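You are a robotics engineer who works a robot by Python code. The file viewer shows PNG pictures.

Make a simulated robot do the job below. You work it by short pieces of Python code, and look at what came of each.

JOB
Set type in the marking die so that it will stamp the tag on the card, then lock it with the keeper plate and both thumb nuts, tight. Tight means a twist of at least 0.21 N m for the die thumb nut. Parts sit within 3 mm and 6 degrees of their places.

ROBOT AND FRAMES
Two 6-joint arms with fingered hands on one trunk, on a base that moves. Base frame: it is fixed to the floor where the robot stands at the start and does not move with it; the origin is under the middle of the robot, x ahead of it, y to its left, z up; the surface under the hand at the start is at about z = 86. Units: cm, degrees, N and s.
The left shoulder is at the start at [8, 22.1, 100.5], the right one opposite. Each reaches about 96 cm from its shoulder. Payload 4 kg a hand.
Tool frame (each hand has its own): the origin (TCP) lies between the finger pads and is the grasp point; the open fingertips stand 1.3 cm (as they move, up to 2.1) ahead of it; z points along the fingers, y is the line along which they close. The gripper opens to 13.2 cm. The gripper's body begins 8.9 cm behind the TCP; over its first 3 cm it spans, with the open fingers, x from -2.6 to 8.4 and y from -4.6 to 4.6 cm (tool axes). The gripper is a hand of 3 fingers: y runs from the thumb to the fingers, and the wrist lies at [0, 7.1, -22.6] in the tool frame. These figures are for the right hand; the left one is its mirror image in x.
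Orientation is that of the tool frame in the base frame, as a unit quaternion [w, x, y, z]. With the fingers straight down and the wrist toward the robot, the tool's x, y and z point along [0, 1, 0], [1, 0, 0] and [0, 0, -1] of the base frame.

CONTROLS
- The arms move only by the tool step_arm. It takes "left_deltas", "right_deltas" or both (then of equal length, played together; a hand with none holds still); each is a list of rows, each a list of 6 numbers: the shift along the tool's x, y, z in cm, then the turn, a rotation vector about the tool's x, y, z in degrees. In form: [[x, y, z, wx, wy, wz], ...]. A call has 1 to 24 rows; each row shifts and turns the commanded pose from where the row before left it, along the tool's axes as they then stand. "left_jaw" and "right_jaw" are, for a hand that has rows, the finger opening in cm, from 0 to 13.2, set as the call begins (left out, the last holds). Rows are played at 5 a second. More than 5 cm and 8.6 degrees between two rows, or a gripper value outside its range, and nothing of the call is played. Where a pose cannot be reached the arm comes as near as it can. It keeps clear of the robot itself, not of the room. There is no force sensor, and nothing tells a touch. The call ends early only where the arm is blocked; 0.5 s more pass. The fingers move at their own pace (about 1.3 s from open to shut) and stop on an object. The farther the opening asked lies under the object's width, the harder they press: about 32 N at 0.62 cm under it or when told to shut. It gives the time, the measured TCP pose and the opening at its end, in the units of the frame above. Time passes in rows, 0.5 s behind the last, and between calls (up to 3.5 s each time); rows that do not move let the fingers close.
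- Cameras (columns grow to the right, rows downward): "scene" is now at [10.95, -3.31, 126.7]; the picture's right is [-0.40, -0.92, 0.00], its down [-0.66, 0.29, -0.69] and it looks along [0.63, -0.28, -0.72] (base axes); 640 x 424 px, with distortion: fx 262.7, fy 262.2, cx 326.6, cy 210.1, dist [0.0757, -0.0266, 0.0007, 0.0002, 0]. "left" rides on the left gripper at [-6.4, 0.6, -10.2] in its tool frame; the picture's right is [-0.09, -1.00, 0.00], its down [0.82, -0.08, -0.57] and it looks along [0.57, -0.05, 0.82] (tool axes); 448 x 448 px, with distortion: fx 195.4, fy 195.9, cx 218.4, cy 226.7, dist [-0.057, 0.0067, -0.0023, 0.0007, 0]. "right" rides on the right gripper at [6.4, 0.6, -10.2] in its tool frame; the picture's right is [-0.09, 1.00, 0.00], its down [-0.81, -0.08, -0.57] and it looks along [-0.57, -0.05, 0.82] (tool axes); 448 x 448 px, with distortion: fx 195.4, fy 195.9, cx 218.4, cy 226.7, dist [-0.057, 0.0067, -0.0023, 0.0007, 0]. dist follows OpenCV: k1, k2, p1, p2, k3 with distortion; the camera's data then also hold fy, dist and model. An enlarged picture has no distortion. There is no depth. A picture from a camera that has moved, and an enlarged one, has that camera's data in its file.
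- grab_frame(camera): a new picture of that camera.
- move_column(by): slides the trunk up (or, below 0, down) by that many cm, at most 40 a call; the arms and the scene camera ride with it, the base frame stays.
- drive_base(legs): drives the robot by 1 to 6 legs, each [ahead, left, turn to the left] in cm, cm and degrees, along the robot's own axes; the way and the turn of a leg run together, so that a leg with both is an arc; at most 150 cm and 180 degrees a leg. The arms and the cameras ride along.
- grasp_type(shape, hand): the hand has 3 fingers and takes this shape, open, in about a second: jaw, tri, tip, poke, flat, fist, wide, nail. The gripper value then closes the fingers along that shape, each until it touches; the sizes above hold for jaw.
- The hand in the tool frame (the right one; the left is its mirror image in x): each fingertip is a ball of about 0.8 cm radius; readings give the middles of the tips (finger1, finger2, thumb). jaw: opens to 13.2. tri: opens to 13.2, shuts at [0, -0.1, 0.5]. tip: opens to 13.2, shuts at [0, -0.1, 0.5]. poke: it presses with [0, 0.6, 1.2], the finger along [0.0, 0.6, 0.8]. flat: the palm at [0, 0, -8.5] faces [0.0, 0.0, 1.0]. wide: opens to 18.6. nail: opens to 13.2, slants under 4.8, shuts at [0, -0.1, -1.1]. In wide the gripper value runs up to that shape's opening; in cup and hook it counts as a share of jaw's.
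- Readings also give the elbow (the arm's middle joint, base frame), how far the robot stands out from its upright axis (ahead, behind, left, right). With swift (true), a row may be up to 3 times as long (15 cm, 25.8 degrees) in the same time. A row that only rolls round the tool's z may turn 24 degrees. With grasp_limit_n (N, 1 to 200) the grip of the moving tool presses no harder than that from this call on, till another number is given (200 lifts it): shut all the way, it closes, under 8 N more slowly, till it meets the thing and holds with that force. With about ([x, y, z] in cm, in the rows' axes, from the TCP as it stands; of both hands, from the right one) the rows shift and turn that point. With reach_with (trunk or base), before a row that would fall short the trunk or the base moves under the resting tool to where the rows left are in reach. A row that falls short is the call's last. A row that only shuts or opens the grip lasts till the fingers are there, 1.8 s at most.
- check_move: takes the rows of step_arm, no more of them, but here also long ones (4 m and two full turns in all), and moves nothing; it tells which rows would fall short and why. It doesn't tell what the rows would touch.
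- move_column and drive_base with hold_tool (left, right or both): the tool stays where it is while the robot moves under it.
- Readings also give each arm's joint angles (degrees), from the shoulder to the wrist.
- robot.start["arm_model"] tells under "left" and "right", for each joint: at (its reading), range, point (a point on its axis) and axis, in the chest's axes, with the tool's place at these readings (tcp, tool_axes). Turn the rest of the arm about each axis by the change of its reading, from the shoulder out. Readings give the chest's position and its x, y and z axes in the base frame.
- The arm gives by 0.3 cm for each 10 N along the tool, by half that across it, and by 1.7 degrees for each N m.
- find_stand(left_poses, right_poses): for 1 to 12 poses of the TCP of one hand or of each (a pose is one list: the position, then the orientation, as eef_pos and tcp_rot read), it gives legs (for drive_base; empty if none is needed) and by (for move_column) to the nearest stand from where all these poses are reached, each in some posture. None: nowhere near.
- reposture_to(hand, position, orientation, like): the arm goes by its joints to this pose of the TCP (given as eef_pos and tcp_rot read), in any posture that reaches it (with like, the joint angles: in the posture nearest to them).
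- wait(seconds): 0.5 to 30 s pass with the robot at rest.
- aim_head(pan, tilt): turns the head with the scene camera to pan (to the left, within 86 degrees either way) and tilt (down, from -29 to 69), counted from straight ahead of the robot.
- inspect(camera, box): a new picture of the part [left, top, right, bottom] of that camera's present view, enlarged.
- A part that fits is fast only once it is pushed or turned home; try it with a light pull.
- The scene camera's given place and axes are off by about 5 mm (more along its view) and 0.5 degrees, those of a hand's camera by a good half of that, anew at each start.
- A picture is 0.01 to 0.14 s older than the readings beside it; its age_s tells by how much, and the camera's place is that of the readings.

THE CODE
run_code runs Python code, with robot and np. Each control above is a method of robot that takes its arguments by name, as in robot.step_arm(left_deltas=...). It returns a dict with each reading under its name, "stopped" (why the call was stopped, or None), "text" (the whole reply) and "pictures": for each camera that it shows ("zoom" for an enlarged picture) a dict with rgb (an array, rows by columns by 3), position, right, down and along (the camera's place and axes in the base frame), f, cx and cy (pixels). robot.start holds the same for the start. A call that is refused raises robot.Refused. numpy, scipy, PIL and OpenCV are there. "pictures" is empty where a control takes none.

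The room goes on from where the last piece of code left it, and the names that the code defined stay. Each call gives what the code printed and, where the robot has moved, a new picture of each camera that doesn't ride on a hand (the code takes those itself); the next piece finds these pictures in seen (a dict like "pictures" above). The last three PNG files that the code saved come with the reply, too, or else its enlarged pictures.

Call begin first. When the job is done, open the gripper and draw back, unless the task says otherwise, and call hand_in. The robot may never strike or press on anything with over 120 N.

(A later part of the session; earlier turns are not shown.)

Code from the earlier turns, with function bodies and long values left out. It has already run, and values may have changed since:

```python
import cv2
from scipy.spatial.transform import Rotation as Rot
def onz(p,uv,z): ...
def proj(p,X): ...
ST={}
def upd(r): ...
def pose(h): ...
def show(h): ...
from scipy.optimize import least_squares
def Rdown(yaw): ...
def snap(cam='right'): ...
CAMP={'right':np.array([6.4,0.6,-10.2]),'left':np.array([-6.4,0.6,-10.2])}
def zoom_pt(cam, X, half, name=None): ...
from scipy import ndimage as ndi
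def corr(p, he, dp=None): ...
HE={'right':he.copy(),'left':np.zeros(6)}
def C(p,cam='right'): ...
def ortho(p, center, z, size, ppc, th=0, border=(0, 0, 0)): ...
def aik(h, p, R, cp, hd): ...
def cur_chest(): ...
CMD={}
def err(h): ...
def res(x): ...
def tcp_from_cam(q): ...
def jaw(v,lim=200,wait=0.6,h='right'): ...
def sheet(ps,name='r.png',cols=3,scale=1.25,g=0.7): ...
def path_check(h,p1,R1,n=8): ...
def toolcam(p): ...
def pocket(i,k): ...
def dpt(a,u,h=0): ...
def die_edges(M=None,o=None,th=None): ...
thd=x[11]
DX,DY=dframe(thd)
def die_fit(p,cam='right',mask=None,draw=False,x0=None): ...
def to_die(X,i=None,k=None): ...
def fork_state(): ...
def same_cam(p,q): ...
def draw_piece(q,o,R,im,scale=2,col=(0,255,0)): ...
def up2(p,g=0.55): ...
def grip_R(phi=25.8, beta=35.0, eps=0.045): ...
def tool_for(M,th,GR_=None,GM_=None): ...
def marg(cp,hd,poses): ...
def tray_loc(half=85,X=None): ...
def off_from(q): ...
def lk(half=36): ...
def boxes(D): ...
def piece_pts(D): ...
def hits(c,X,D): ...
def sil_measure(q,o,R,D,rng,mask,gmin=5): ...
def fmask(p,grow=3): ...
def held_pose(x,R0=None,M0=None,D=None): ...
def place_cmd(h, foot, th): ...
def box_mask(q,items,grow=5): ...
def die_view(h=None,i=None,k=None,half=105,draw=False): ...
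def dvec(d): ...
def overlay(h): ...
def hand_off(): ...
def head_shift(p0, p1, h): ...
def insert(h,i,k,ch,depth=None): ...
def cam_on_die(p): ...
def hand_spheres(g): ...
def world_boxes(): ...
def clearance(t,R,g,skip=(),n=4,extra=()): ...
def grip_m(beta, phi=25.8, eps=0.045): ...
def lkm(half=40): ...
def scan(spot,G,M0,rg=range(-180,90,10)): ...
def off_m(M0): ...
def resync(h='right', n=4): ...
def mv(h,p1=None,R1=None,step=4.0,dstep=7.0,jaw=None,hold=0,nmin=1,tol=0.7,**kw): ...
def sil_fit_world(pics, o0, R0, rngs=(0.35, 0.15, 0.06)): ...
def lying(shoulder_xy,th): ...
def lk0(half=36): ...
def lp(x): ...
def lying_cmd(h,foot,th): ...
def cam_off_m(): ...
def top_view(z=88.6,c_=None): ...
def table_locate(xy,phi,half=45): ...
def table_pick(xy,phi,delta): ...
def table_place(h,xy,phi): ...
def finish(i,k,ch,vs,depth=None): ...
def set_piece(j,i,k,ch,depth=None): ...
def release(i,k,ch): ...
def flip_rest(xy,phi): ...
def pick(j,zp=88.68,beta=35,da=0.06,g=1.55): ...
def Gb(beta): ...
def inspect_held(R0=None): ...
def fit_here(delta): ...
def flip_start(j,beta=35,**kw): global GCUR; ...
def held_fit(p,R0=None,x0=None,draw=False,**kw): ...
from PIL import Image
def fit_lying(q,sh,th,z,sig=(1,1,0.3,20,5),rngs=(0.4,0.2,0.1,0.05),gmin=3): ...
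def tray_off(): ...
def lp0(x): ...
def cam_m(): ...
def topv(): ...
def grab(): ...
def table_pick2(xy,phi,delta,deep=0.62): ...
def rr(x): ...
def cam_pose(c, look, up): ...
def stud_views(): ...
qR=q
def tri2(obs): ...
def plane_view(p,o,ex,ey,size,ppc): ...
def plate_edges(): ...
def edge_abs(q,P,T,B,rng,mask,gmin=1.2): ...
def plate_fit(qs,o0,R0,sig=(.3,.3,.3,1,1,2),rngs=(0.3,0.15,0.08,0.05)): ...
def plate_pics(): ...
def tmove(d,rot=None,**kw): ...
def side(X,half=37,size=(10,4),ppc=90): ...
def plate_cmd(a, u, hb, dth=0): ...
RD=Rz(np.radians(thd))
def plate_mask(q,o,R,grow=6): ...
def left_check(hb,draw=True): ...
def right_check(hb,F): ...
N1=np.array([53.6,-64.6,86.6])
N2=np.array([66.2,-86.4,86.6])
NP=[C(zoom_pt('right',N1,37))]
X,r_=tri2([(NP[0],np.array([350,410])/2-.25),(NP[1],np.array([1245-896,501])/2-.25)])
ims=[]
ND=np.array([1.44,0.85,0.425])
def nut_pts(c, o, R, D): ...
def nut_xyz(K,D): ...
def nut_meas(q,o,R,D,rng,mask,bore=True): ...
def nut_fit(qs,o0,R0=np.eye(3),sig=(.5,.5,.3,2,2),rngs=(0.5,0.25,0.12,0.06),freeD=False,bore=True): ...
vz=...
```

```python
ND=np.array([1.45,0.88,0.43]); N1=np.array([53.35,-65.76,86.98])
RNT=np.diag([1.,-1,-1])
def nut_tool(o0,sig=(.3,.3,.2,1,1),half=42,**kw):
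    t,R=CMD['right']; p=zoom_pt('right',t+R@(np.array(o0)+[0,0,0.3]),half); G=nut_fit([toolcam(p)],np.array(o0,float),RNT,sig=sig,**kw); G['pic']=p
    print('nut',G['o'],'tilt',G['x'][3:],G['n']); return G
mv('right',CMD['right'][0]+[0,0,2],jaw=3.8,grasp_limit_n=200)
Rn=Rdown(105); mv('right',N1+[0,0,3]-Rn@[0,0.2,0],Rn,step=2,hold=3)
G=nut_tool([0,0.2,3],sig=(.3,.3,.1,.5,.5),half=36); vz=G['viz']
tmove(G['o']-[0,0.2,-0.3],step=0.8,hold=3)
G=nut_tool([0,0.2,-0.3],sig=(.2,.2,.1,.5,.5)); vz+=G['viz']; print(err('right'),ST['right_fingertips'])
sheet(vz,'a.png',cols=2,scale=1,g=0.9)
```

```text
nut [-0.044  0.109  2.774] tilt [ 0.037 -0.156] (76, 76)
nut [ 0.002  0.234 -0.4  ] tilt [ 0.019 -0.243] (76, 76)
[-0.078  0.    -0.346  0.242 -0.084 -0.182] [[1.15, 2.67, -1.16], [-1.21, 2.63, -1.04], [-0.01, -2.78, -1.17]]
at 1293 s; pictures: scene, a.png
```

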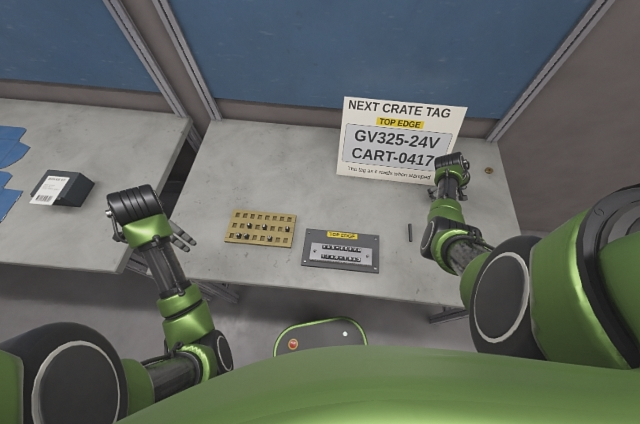

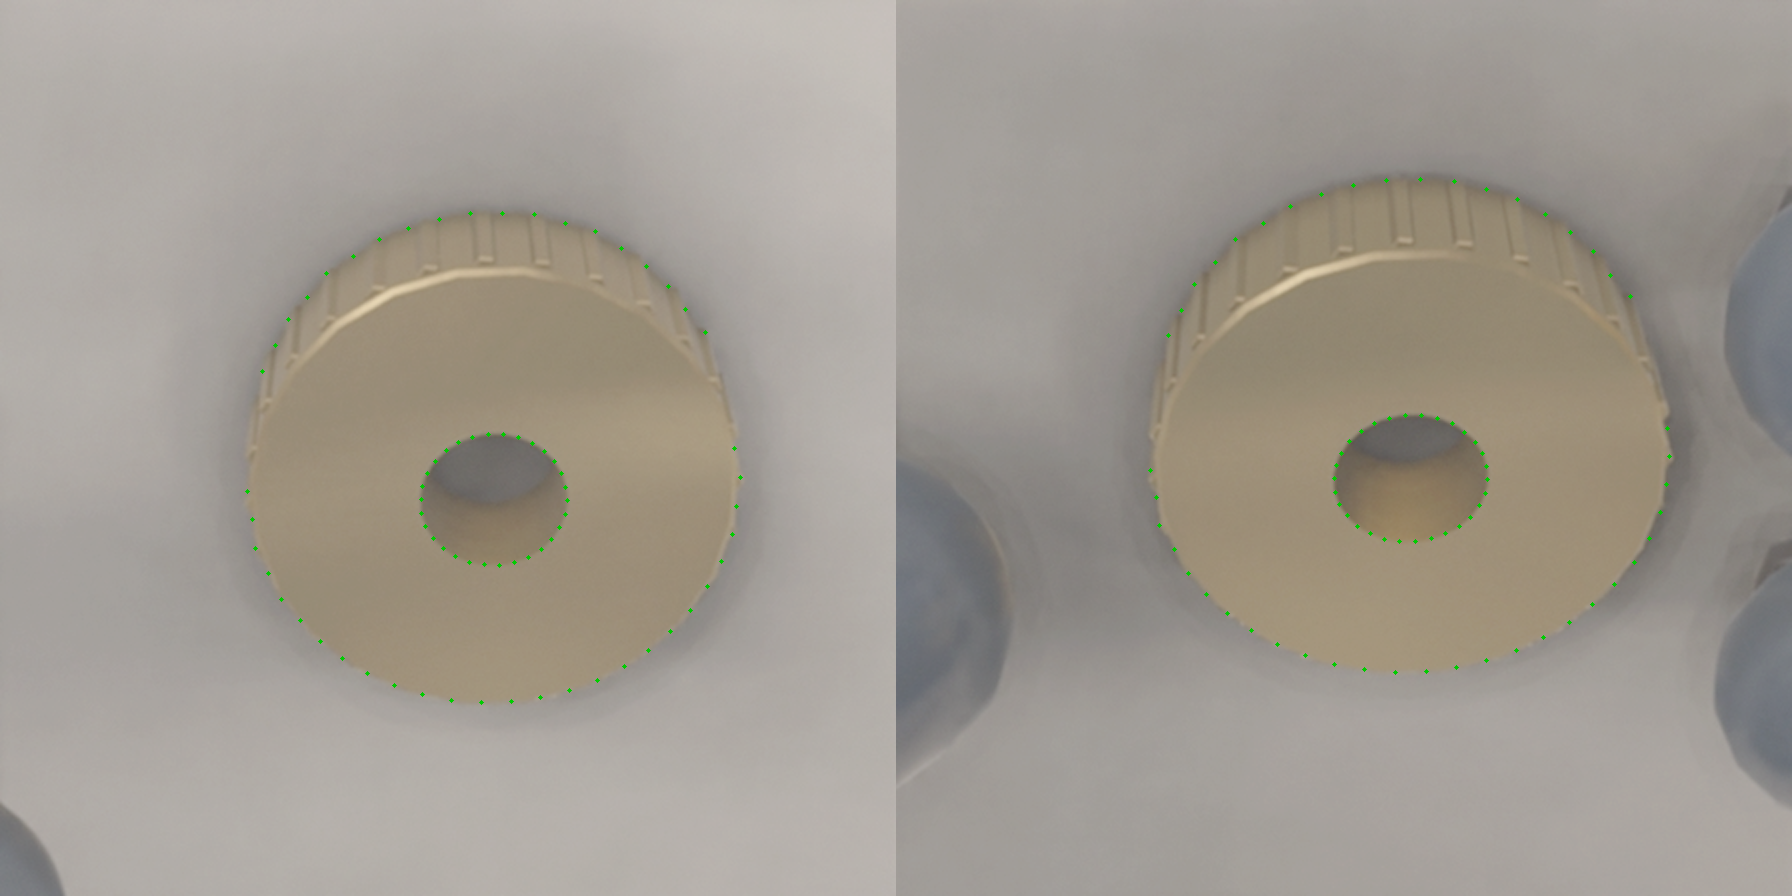

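```python
tmove(G['o']-[0,0.2,-1.05],step=0.2,hold=3)
G=nut_tool([0,0.2,-0.95],sig=(.2,.2,.1,.5,.5)); vz=G['viz']; print(err('right'),ST['right_fingertips'])
print(jaw(0,lim=5,wait=0.7))
G=nut_tool([0,0.2,-0.95],sig=(.2,.2,.1,2,2)); vz+=G['viz']
tmove([0,0,-1.6],step=0.5,hold=3)
G=nut_tool(G['o'],sig=(.2,.2,.2,4,4)); vz+=G['viz']; print(err('right'),ST['right_fingertips'])
sheet(vz,'a.png',cols=3,scale=0.65,g=0.9)
```

```text
nut [ 0.002  0.132 -1.016] tilt [ 0.048 -0.295] (75, 76)
[-0.098  0.087 -0.316  0.242 -0.084 -0.182] [[1.15, 2.67, -1.16], [-1.21, 2.63, -1.04], [-0.01, -2.78, -1.17]]
(2.16, [[1.17, 1.63, -1.05], [-1.18, 1.83, -1.08], [0.0, -2.02, -1.3]])
nut [ 0.024  0.014 -1.006] tilt [ 0.507 -0.704] (66, 66)
nut [ 0.036  0.017 -1.015] tilt [ 0.285 -1.93 ] (64, 64)
[-0.108  0.127 -0.206  0.242 -0.084 -0.182] [[1.17, 1.63, -1.05], [-1.18, 1.83, -1.08], [-0.04, -1.9, -1.34]]
at 1298 s; pictures: scene, a.png
```

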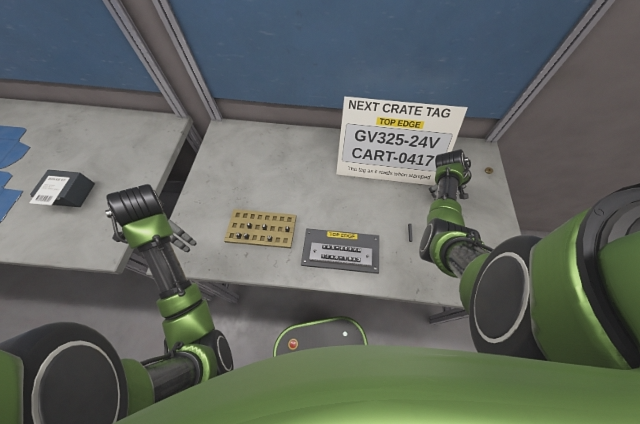

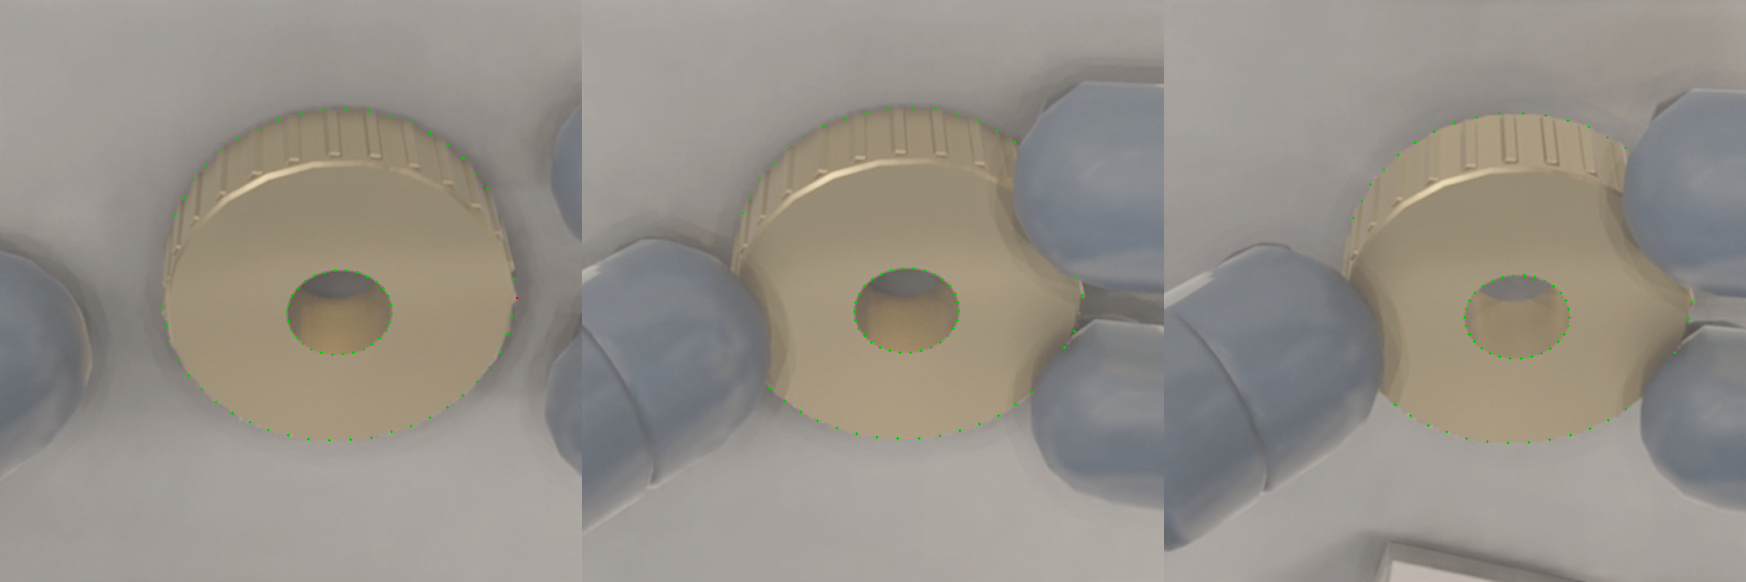

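```python
HN=dict(o=G['o'].copy(),R=G['R'].copy())
def nut_cmd(top,yaw,h=None,level=True):
    h=h or HN; R=Rdown(yaw)
    if level:
        zw=R@h['R'][:,2]; ax=np.cross(zw,[0,0,1.]); R=Rot.from_rotvec(ax).as_matrix()@R
    return np.array(top)-R@h['o'],R
print(path_check('right',*nut_cmd([46,-40,89.2],140),3).round(0))
mv('right',*nut_cmd([47,-55,89.2],120),step=1.5,dstep=4); mv('right',*nut_cmd([45,-20,89.2],165),step=2,dstep=4)
mv('right',*nut_cmd([40,-16,92.8],175),step=1.2); mv('right',*nut_cmd(dpt(0,9,1.4+0.88+3.2),178),step=1.2,hold=3)
G=nut_tool(HN['o'],sig=(.2,.2,.2,4,4)); print(err('right'),ST['right_fingertips']); show('right')
p=C(zoom_pt('right',dpt(0,7.5,0.4),85))
sheet([G['viz'][0],up2(p)],'a.png',cols=2,scale=1,g=0.9)
```

```text
[[  30.   26.    0.   52.  -38.  -59. -111.]
 [  23.   14.    0.   70.  -34.  -61. -119.]
 [  14.    6.    0.   81.  -32.  -62. -123.]
 [   3.    1.    0.   88.  -31.  -62. -124.]]
nut [-0.083 -0.108 -1.067] tilt [ 0.945 -0.934] (5, 6)
[ 0.081 -0.009 -0.036  0.087 -0.167 -0.272] [[1.19, 0.44, -1.08], [-1.21, 0.42, -1.12], [-0.02, -0.48, -1.24]]
right [ 29.57 -16.65  94.03] q [ -38.7  -10.8    0.   110.   -30.2  -72.6 -126.3] gap 0.0 elbow [-0.49, -43.03, 115.17]
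at 1311 s; pictures: scene, a.png
```

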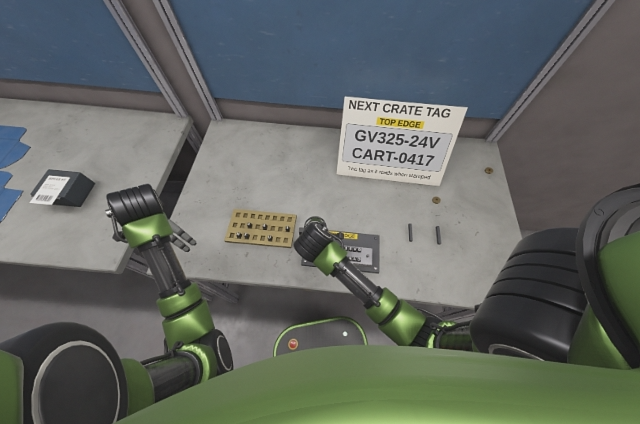

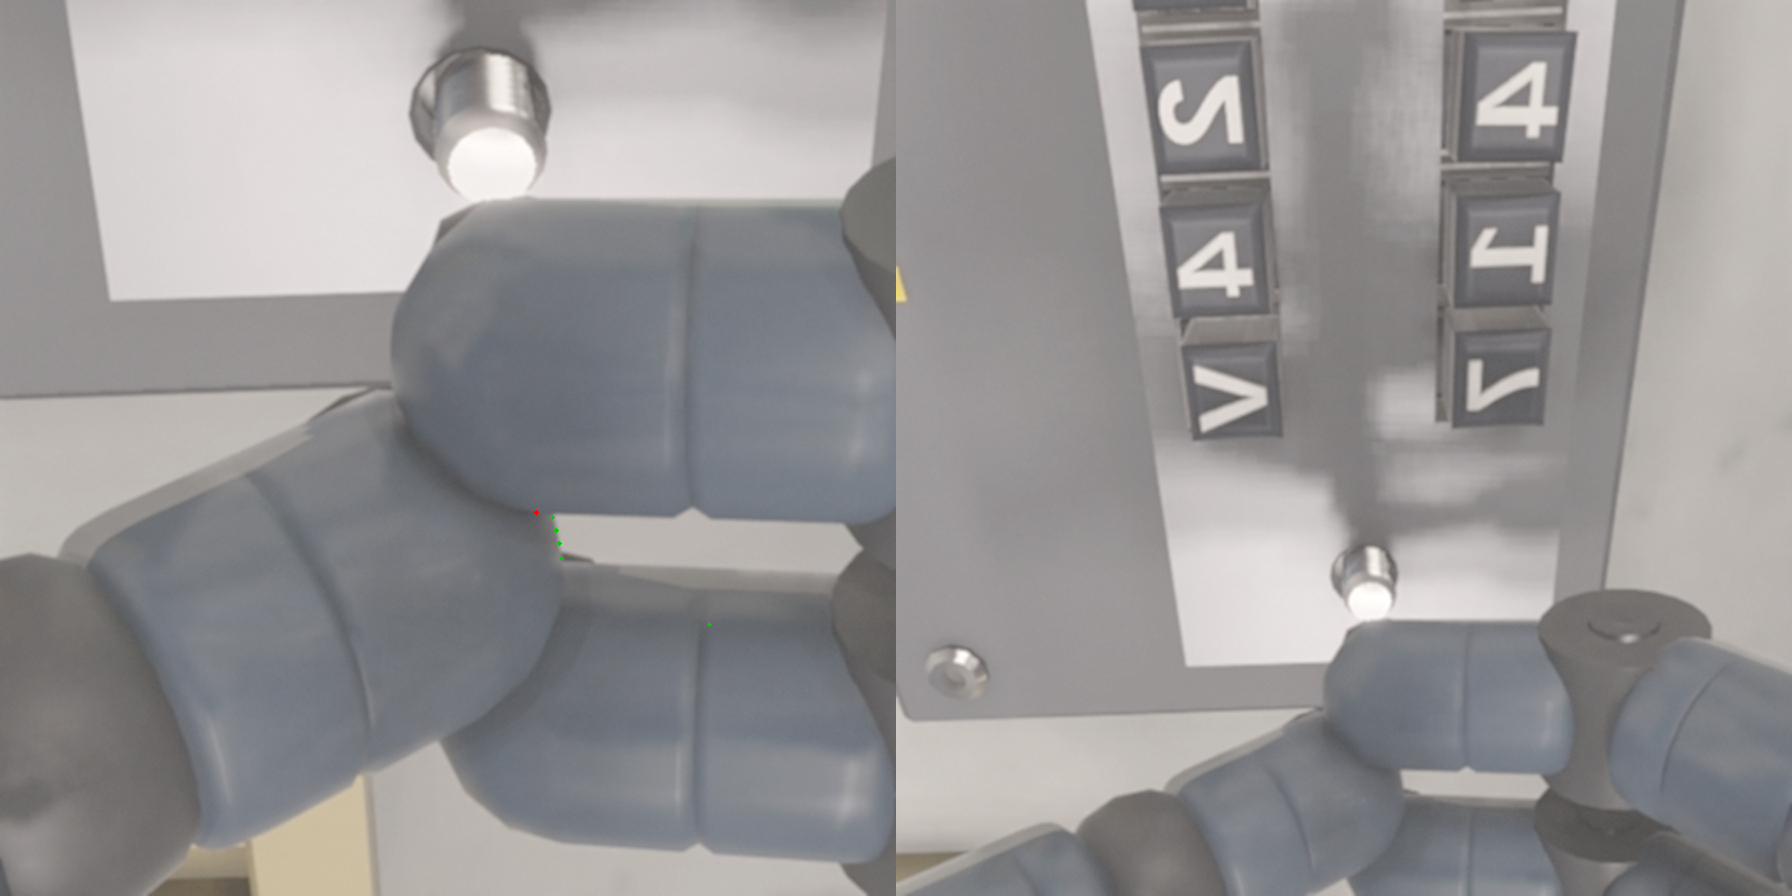

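```python
ps=snap('scene'); X=onz(ps,np.array([436.,200]),86.6)[0]+np.array([-0.25,-1.15,0]); print(X)
mv('right',CMD['right'][0]+[0,0,4]); mv('right',[45,-40,98],Rdown(140))
upd(robot.grasp_type(shape='jaw',hand='right')); print(jaw(3.5))
Rn=Rdown(105); N1=np.r_[X[:2],86.98]
mv('right',N1+[0,0,5],Rn,hold=3)
G=nut_tool([0,0,5],sig=(1,1,.1,.5,.5),half=45,rngs=(0.9,0.5,0.25,0.12,0.06)); t,R=pose('right'); print(t+R@G['o'])
sheet(G['viz'],'a.png',cols=1,scale=0.8,g=0.9)
```

```text
[ 51.796 -63.746  86.6  ]
(3.42, [[1.21, 2.49, 0.5], [-1.1, 2.53, 0.49], [0.02, -2.5, 0.31]])
nut [-0.078 -0.287  4.959] tilt [ 0.004 -0.204] (74, 74)
[ 52.037 -63.914  87.021]
at 1322 s; pictures: scene, a.png
```

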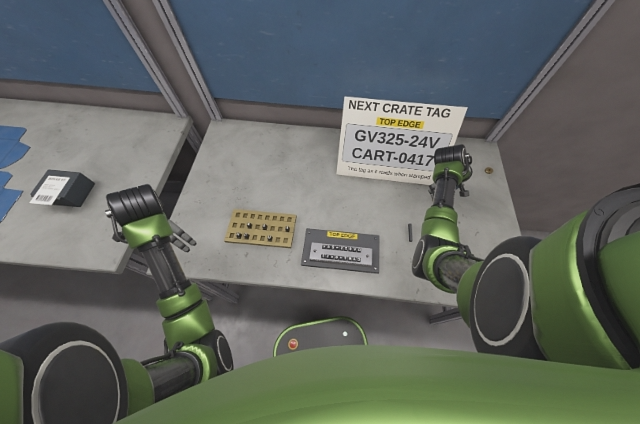

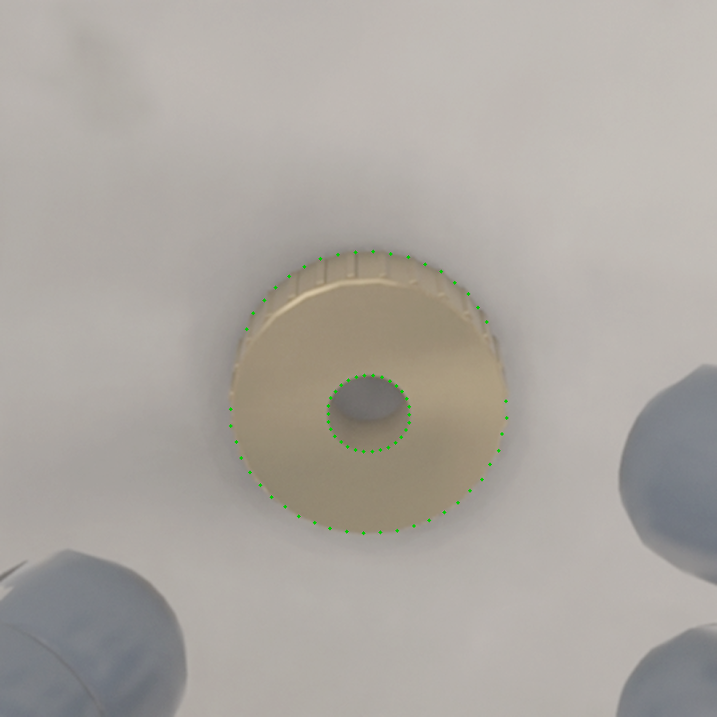

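```python
RX=lambda d:Rot.from_rotvec([np.radians(d),0,0]).as_matrix()
AL=3.0; RNT=RX(AL)@np.diag([1.,-1,-1])
t,R=CMD['right']; Xn=t+R@G['o']; Rt=Rn@RX(-AL)
def goto_nut(Xn,Rt,o,**kw): return mv('right',Xn-Rt@np.array(o,float),Rt,**kw)
goto_nut(Xn,Rt,[0,0.15,1.2],step=1,hold=3,jaw=3.1,grasp_limit_n=200)
G=nut_tool([0,0.15,1.2],sig=(.2,.2,.1,.5,.5)); vz=G['viz']; print(ST['right_fingertips'])
tmove(G['o']-[0,0.15,0.6],step=0.2,hold=3)
for it in range(3):
    G=nut_tool([0,0.15,0.55],sig=(.2,.2,.15,.5,.5)); print(err('right'),ST['right_fingertips'])
    if it<2: tmove([0,0,0.15],step=0.1,hold=3)
vz+=G['viz']; sheet(vz,'a.png',cols=2,scale=0.8,g=0.9)
```

```text
nut [-0.1    0.221  1.025] tilt [-0.023 -0.165] (71, 72)
[[1.18, 2.31, 0.52], [-1.15, 2.37, 0.42], [-0.01, -2.35, 0.39]]
nut [0.063 0.152 0.606] tilt [-0.035 -0.24 ] (70, 71)
[ 0.008 -0.017 -0.15   0.027 -0.159 -0.057] [[1.18, 2.31, 0.52], [-1.15, 2.37, 0.42], [-0.01, -2.35, 0.39]]
nut [0.009 0.098 0.52 ] tilt [-0.011 -0.253] (71, 72)
[-0.03   0.015 -0.03  -0.087 -0.174 -0.057] [[1.18, 2.31, 0.52], [-1.15, 2.37, 0.42], [-0.01, -2.35, 0.39]]
nut [0.022 0.088 0.528] tilt [-0.034 -0.248] (70, 72)
[-0.028  0.028  0.13  -0.102 -0.057 -0.168] [[1.18, 2.31, 0.52], [-1.15, 2.37, 0.42], [-0.01, -2.35, 0.39]]
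at 1328 s; pictures: scene, a.png
```

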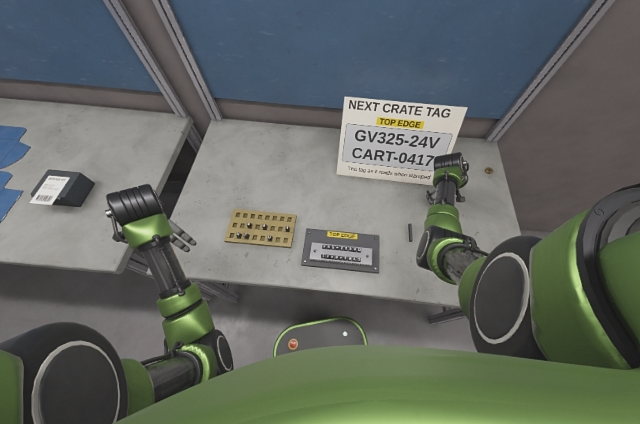

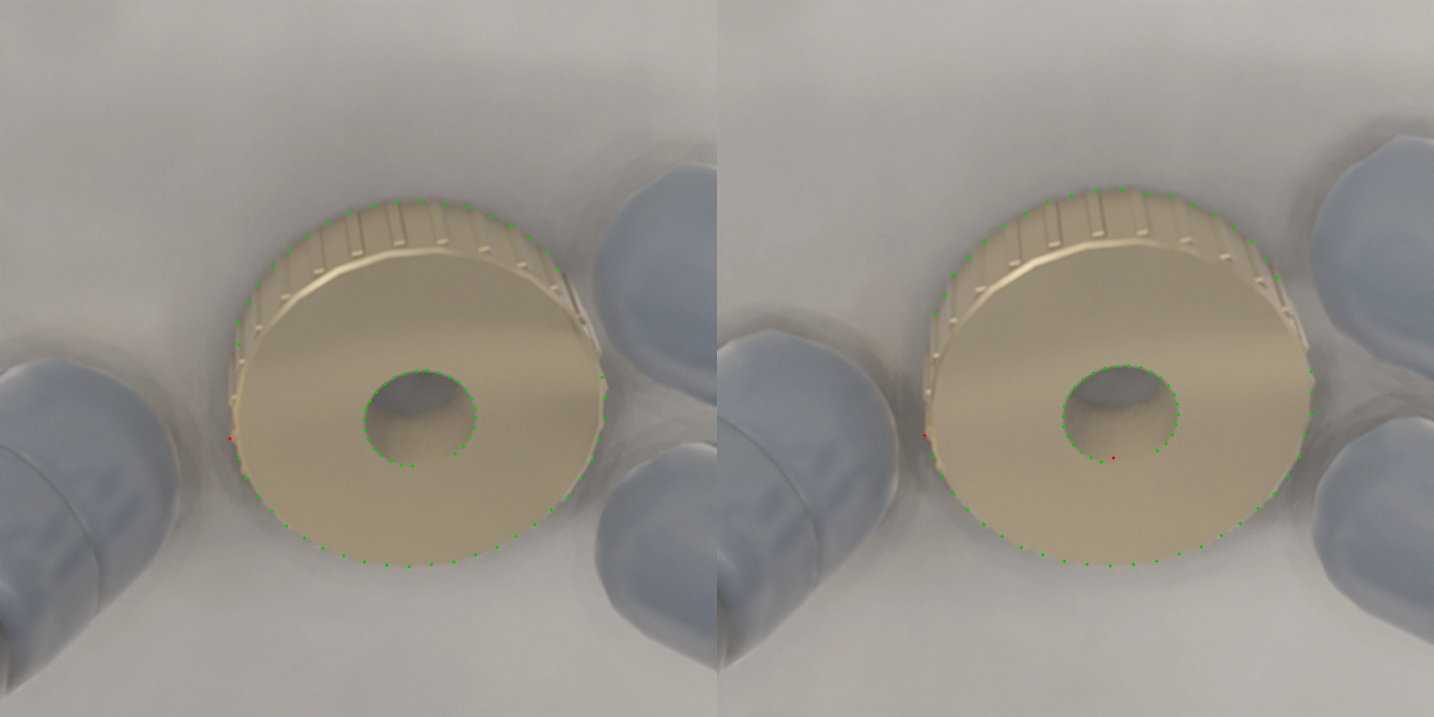

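```python
print(jaw(0,lim=7,wait=0.7))
G=nut_tool([0,0.1,0.5],sig=(.2,.2,.15,2,2)); vz=G['viz']; print(err('right'))
tmove([0,0,-0.8],step=0.25,hold=2)
for it in range(4):
    G=nut_tool(G['o'],sig=(.2,.2,.2,4,4)); print(ST['right_fingertips'],ST['right_finger_gap'])
    if it in (0,3): vz+=G['viz']
    if it<3: upd(robot.wait(seconds=4))
sheet(vz,'a.png',cols=3,scale=0.65,g=0.9)
```

```text
(2.21, [[1.18, 1.71, 0.53], [-1.2, 1.8, 0.5], [0.05, -1.92, 0.24]])
nut [0.039 0.073 0.472] tilt [ 0.171 -0.863] (61, 61)
[ 0.062  0.018 -0.05  -0.087 -0.174 -0.057]
nut [0.036 0.304 0.678] tilt [12.277 -3.012] (52, 54)
[[1.21, 1.65, 0.54], [-1.16, 1.59, 0.43], [-0.02, -1.7, 0.28]] 1.84
nut [0.028 0.242 0.705] tilt [11.84  -1.926] (55, 57)
[[1.18, 1.48, 0.49], [-1.16, 1.59, 0.43], [-0.02, -1.7, 0.28]] 1.83
nut [0.03  0.243 0.701] tilt [11.857 -1.968] (54, 55)
[[1.18, 1.48, 0.49], [-1.16, 1.59, 0.43], [-0.02, -1.7, 0.28]] 1.83
nut [0.025 0.241 0.71 ] tilt [11.848 -2.016] (54, 55)
[[1.18, 1.48, 0.49], [-1.16, 1.59, 0.43], [-0.02, -1.7, 0.28]] 1.83
at 1343 s; pictures: scene, a.png
```

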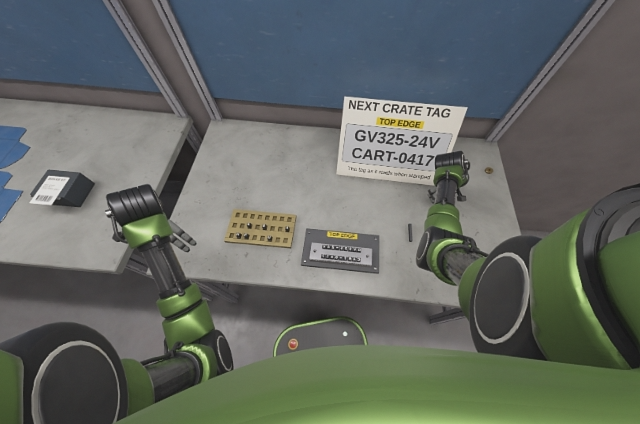

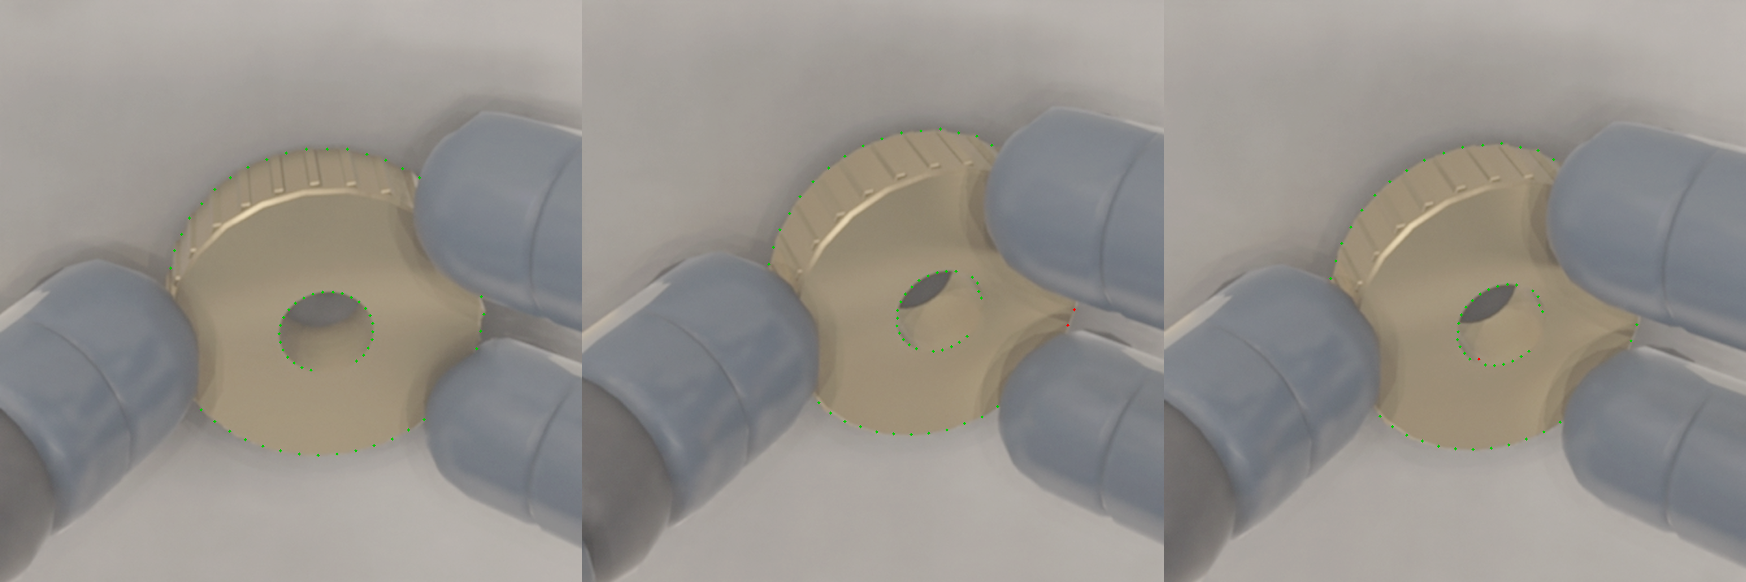

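```python
tmove([0,0,0.5],step=0.2,hold=1); print(jaw(3.4,lim=7))
tmove([0,0,-4],step=1,hold=1)
def find_nut(guess,z=86.98,half=45):
    p=C(zoom_pt('right',guess,half)); G=nut_fit([p],np.r_[guess[:2],z],sig=(1,1,.05,.5,.5),rngs=(0.9,0.5,0.25,0.12,0.06)); print('found',G['o'],G['n']); assert G['n'][0]>40
    t,R=tcp_from_cam(p); t0,R0=CMD['right']; return t0+R0@(R.T@(G['o']-t))
Xn=find_nut(Xn)
tmove([0,0,-2],step=1)
upd(robot.grasp_type(shape='nail',hand='right')); print(jaw(3.5))
def try_grip(Xn,yaw,al,zc,pre,lim,g=0,gopen=3.3,lift=0.7):
    global RNT
    RNT=RX(al)@np.diag([1.,-1,-1]); Rt=Rdown(yaw)@RX(-al)
    goto_nut(Xn,Rt,[0,0.1,zc+1.5],step=1.5,jaw=gopen,grasp_limit_n=200,hold=2)
    G=nut_tool([0,0.1,zc+1.5],sig=(.3,.3,.2,.5,.5))
    tmove(G['o']-[0,0.1,zc+0.25],step=0.4,hold=3)
    G=nut_tool([0,0.1,zc+0.25],sig=(.2,.2,.1,.5,.5))
    tmove(G['o']-[0,0.1,zc-pre],step=0.15,hold=3)
    G=nut_tool([0,0.1,zc],sig=(.2,.2,.15,.5,.5)); print(ST['right_fingertips'])
    print(jaw(g,lim=lim,wait=0.7))
    G=nut_tool(G['o'],sig=(.2,.2,.15,2,2)); vz=G['viz']
    tmove([0,0,-lift-pre],step=0.8,hold=2)
    G=nut_tool(G['o'],sig=(.2,.2,.2,4,4)); print(ST['right_fingertips'],ST['right_finger_gap']); vz+=G['viz']
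    return G,vz
def shake(G,n=2,d=2.5):
    for it in range(n):
        t,R=CMD['right']; dv=np.array([-0.6,0.8,0])*d
        mv('right',t+dv,step=1.5); mv('right',t,step=1.5,hold=2)
        G=nut_tool(G['o'],sig=(.2,.2,.2,4,4)); print(ST['right_fingertips'],ST['right_finger_gap'])
        if G['n'][0]<30: break
    return G
G,vz=try_grip(Xn,105,2.0,-1.0,0.25,4)
G=shake(G); vz+=G['viz']; sheet(vz,'a.png',cols=3,scale=0.65,g=0.9)
```

```text
(3.55, [[1.21, 2.49, 0.49], [-1.22, 2.48, 0.5], [-0.03, -2.67, 0.4]])
found [ 51.986 -64.111  87.02 ] (75, 75)
(3.49, [[1.25, 2.51, -1.2], [-1.17, 2.47, -1.1], [-0.03, -2.56, -1.24]])
nut [0.075 0.163 0.52 ] tilt [ 0.053 -0.159] (71, 72)
nut [-0.004  0.065 -0.786] tilt [ 0.043 -0.229] (70, 72)
nut [ 0.015  0.033 -1.113] tilt [ 0.001 -0.21 ] (69, 72)
[[1.25, 2.36, -1.11], [-1.2, 2.38, -1.11], [-0.04, -2.5, -1.19]]
(2.22, [[1.22, 1.79, -1.09], [-1.25, 1.9, -1.05], [0.03, -1.85, -1.3]])
nut [ 0.035  0.1   -1.17 ] tilt [ 0.338 -0.474] (59, 61)
nut [ 0.062  0.105 -1.18 ] tilt [ 0.954 -0.918] (60, 62)
[[1.22, 1.79, -1.09], [-1.25, 1.9, -1.05], [0.03, -1.85, -1.3]] 2.21
nut [ 0.066  0.106 -1.184] tilt [ 0.882 -0.87 ] (61, 61)
[[1.22, 1.79, -1.09], [-1.25, 1.9, -1.05], [0.03, -1.85, -1.3]] 2.21
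nut [ 0.062  0.107 -1.182] tilt [ 1.01  -0.876] (60, 62)
[[1.22, 1.79, -1.09], [-1.25, 1.9, -1.05], [0.03, -1.85, -1.3]] 2.21
at 1363 s; pictures: scene, a.png
```

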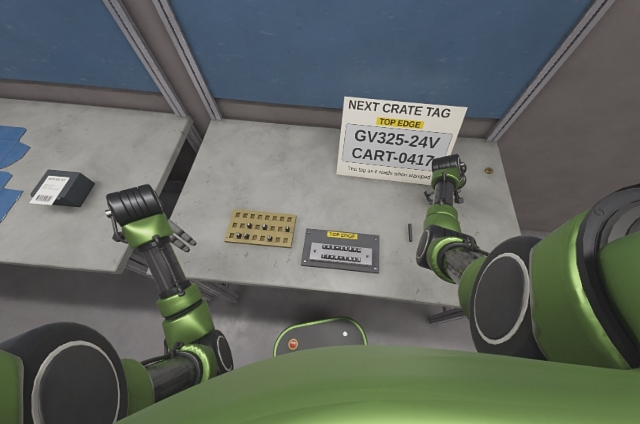

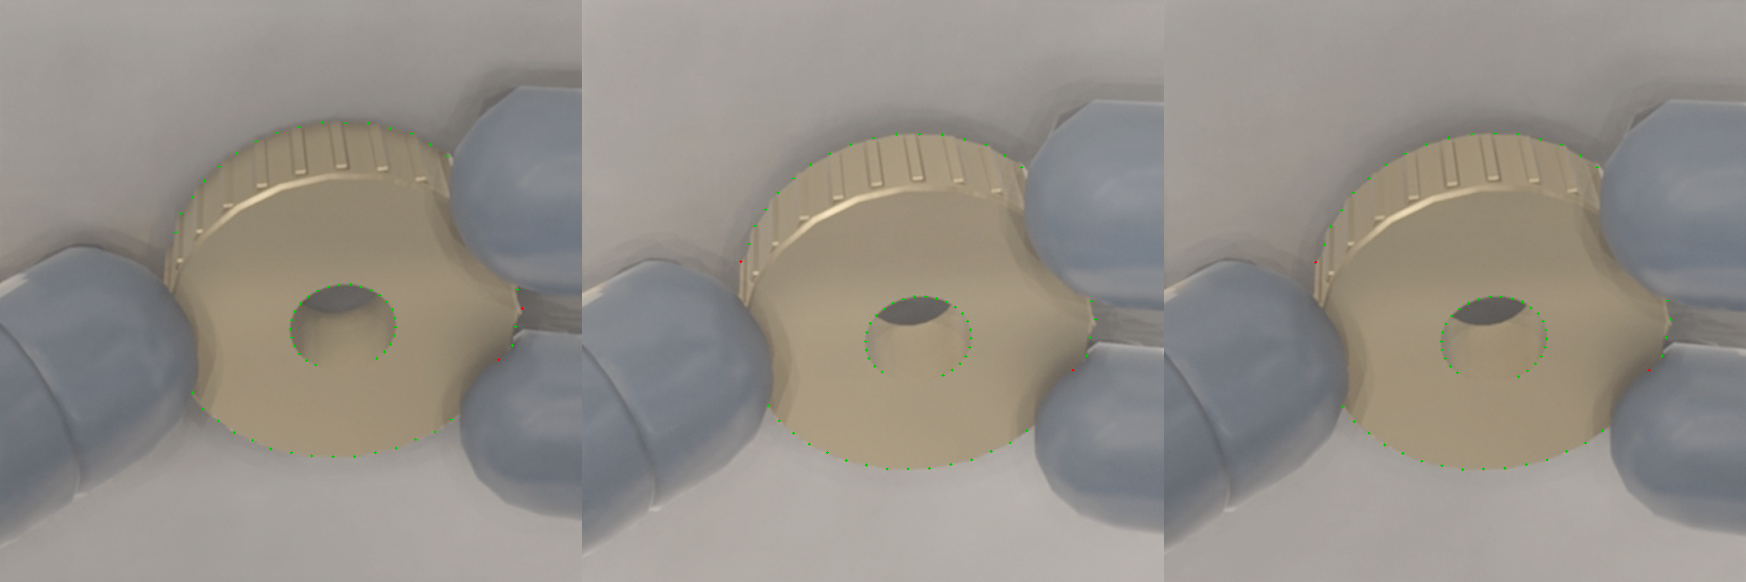

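```python
def upd_HN(G): 
    global HN; HN=dict(o=G['o'].copy(),R=G['R'].copy())
def chk(tolz=0.12):
    G=nut_tool(HN['o'],sig=(.2,.2,.2,4,4)); print('   ',ST['right_fingertips'],ST['right_finger_gap'])
    if G['n'][0]<30 or abs(G['o'][2]-HN['o'][2])>tolz: sheet(G['viz'],'a.png',cols=1,scale=0.8,g=0.9); raise RuntimeError('nut moved in the grip')
    upd_HN(G); return G
upd_HN(G); upd(robot.wait(seconds=6)); chk()
for top,yaw in (([48,-55,87.8],120),([46,-38,87.8],145),([45,-20,87.8],170)):
    mv('right',*nut_cmd(top,yaw),step=1.5,dstep=4,hold=1); G=chk()
sheet(G['viz'],'a.png',cols=1,scale=0.8,g=0.9)
```

```text
nut [ 0.083  0.082 -1.087] tilt [-2.389  1.2  ] (56, 62)
    [[1.2, 1.84, -1.03], [-1.25, 1.9, -1.05], [0.01, -1.93, -1.01]] 2.0
nut [ 0.08   0.104 -1.1  ] tilt [-0.946  1.357] (60, 63)
    [[1.2, 1.84, -1.03], [-1.25, 1.9, -1.05], [0.05, -1.87, -1.21]] 2.05
nut [ 0.069  0.139 -1.126] tilt [2.693 0.759] (65, 67)
    [[1.2, 1.84, -1.03], [-1.25, 1.9, -1.05], [-0.03, -1.8, -1.31]] 2.15
nut [ 0.07   0.089 -1.114] tilt [-0.076 -0.303] (65, 67)
    [[1.2, 1.87, -1.05], [-1.25, 1.9, -1.05], [0.01, -1.89, -1.22]] 2.12
at 1378 s; pictures: scene, a.png
```

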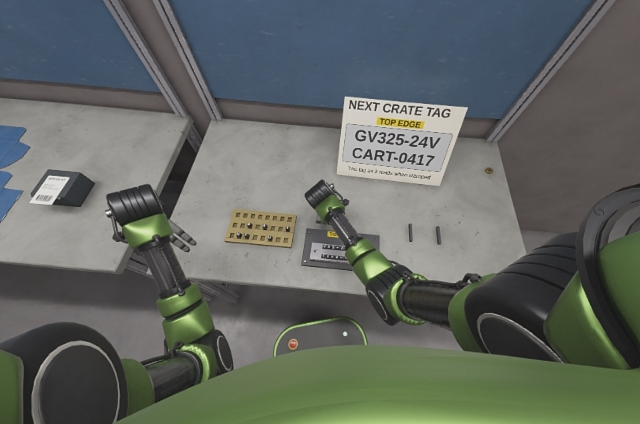

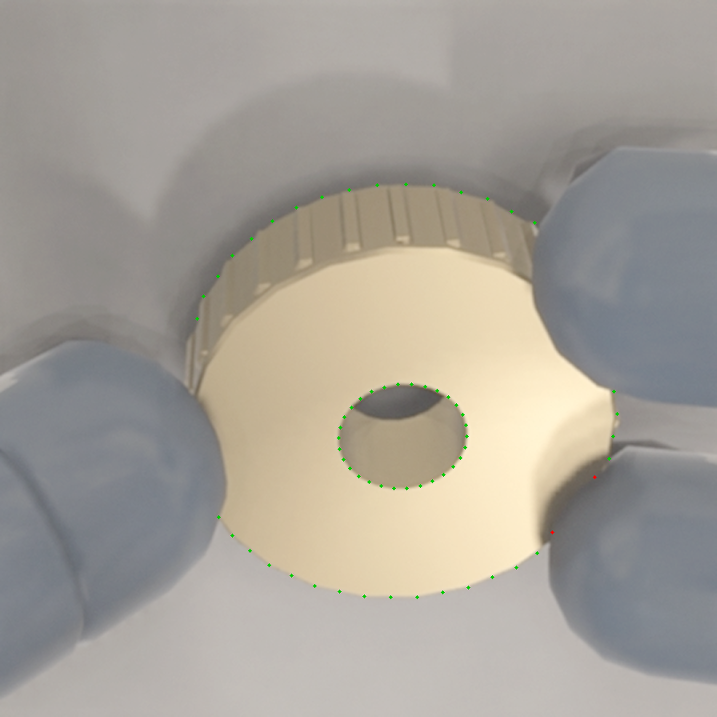

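```python
PREF=p   # earlier picture with the left stud in view (already hand-eye corrected)
ZG=91.1
def make_ref(q,ks):
    return {(i,k):cv2.cvtColor(ortho(q,pocket(i,k),ZG,(1.1,1.1),60,thd),cv2.COLOR_RGB2GRAY) for i in (0,1) for k in ks}
def match_glyphs(q,ref,rng=0.6,thr=0.8):
    out=[]
    for s_,T in ref.items():
        X=np.r_[pocket(*s_)[:2],ZG]; uv=proj(q,np.array([X+d for d in (DX*.6,-DX*.6,DY*.6,-DY*.6)]))
        if uv.min()<2 or uv.max()>445: continue
        im=cv2.cvtColor(ortho(q,X,ZG,(1.1+2*rng,1.1+2*rng),60,thd),cv2.COLOR_RGB2GRAY)
        r=cv2.matchTemplate(im,T,cv2.TM_CCOEFF_NORMED); _,mx,_,(j,i)=cv2.minMaxLoc(r)
        if mx<thr or min(i,j)<1 or i>r.shape[0]-2 or j>r.shape[1]-2: continue
        dj=(r[i,j-1]-r[i,j+1])/(2*(r[i,j-1]-2*r[i,j]+r[i,j+1])); di=(r[i-1,j]-r[i+1,j])/(2*(r[i-1,j]-2*r[i,j]+r[i+1,j]))
        c=(r.shape[0]-1)/2; Y=X-DY*(j+dj-c)/60-DX*(i+di-c)/60; out.append((X,proj(q,Y)[0],mx,s_))
    return out
def glyph_cam(p,ref,cam='right',sg=(.1,.1,.1,.1,.1,.1)):
    x=np.zeros(6)
    for rng in (0.6,0.15):
        M=match_glyphs(corr(p,HE[cam],x),ref,rng)
        if len(M)<3: raise RuntimeError('glyphs not found %d'%len(M))
        P=np.array([m[0] for m in M]); U=np.array([m[1] for m in M]); sp=0.012*p['f']/12
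        s=least_squares(lambda x:np.r_[((proj(corr(p,HE[cam],x),P)-U)/sp).ravel(),x/np.array(sg)],x,loss='soft_l1'); x=s.x
    q=corr(p,HE[cam],x); q['x']=x; q['n']=(len(M),round(float(np.sqrt(np.mean(s.fun[:-6]**2))*0.012),3)); return q
REF0=make_ref(qR,range(2,9))
M=match_glyphs(PREF,REF0); print([(m[3],round(m[2],2),(onz(PREF,m[1],ZG)[0]-m[0]).round(2)[:2].tolist()) for m in M])
Image.fromarray(ortho(PREF,dpt(0,6),91.0,(10,8),100,thd)).save('a.png')
```

```text
[((0, 6), 0.96, [0.07, 0.04]), ((0, 7), 0.96, [0.07, 0.04]), ((0, 8), 0.81, [0.08, 0.04]), ((1, 6), 0.96, [0.08, 0.04]), ((1, 7), 0.94, [0.07, 0.03])]
at 1378 s; pictures: a.png
```

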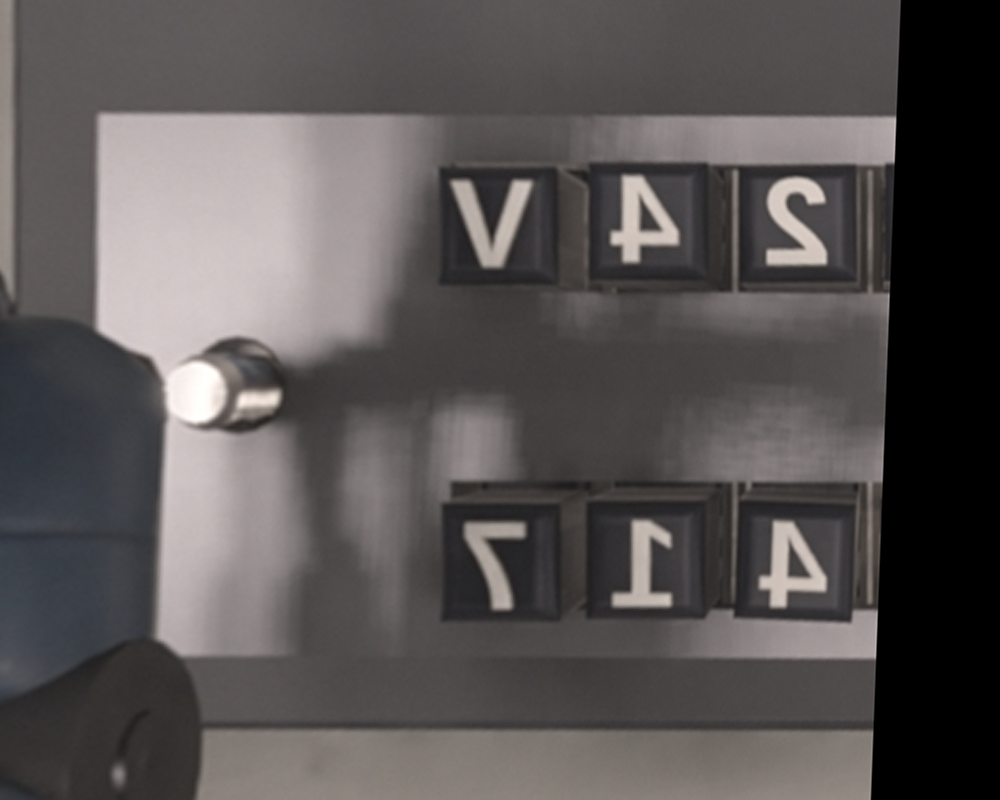

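```python
q0=dict(PREF); q0['position']=PREF['position']-np.array([0.074,0.038,0])
REF=dict(REF0); REF.update(make_ref(q0,(6,7,8)))
SU=9.0
def nut_vs_stud(o0=None,sig=(.2,.2,.2,4,4),R0=None):
    # nut pose in the die frame, from the glyphs and the nut seen by the same camera
    t,R=CMD['right']; cam=t+R@CAMP['right']
    p=zoom_pt('right',dpt(0,SU*0.55,1.5),95); q=glyph_cam(p,REF); t,R=tcp_from_cam(q)
    G=nut_tool(HN['o'] if o0 is None else o0,sig=sig)
    top=t+R@G['o']; ax=R@G['R'][:,2]; G['top']=to_die(top); G['bot']=to_die(top-ax*ND[1]); G['ax']=np.degrees((RD.T@ax)[:2]); G['q']=q; G['t'],G['Rt']=t,R
    print('   top',G['top'],'bottom',G['bot'],'lean',G['ax'],q['n'],'hand off',t-CMD['right'][0]); return G
mv('right',*nut_cmd([42,-18,92.0],178),step=1.2); chk()
mv('right',*nut_cmd(dpt(3,SU,1.4+0.88+1.0),178),step=1.2); mv('right',*nut_cmd(dpt(0,SU,1.4+0.88+0.6),178),step=0.7,hold=2)
G=nut_vs_stud(); print(ST['right_fingertips'])
sheet([G['viz'][0],up2(G['q'])],'a.png',cols=2,scale=0.9,g=0.9)
```

```text
nut [ 0.018  0.088 -1.044] tilt [0.065 0.58 ] (65, 67)
    [[1.2, 1.87, -1.05], [-1.25, 1.9, -1.05], [0.01, -1.89, -1.22]] 2.12
nut [ 0.035  0.145 -0.958] tilt [7.736 0.645] (65, 70)
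   top [-0.003  9.14   2.657] bottom [0.113 9.145 1.785] lean [-7.568 -0.305] (6, 0.001) hand off [ 0.07   0.151 -0.14 ]
[[1.3, 1.85, -1.06], [-1.25, 1.9, -1.05], [0.0, -1.93, -1.23]]
at 1383 s; pictures: scene, a.png
```

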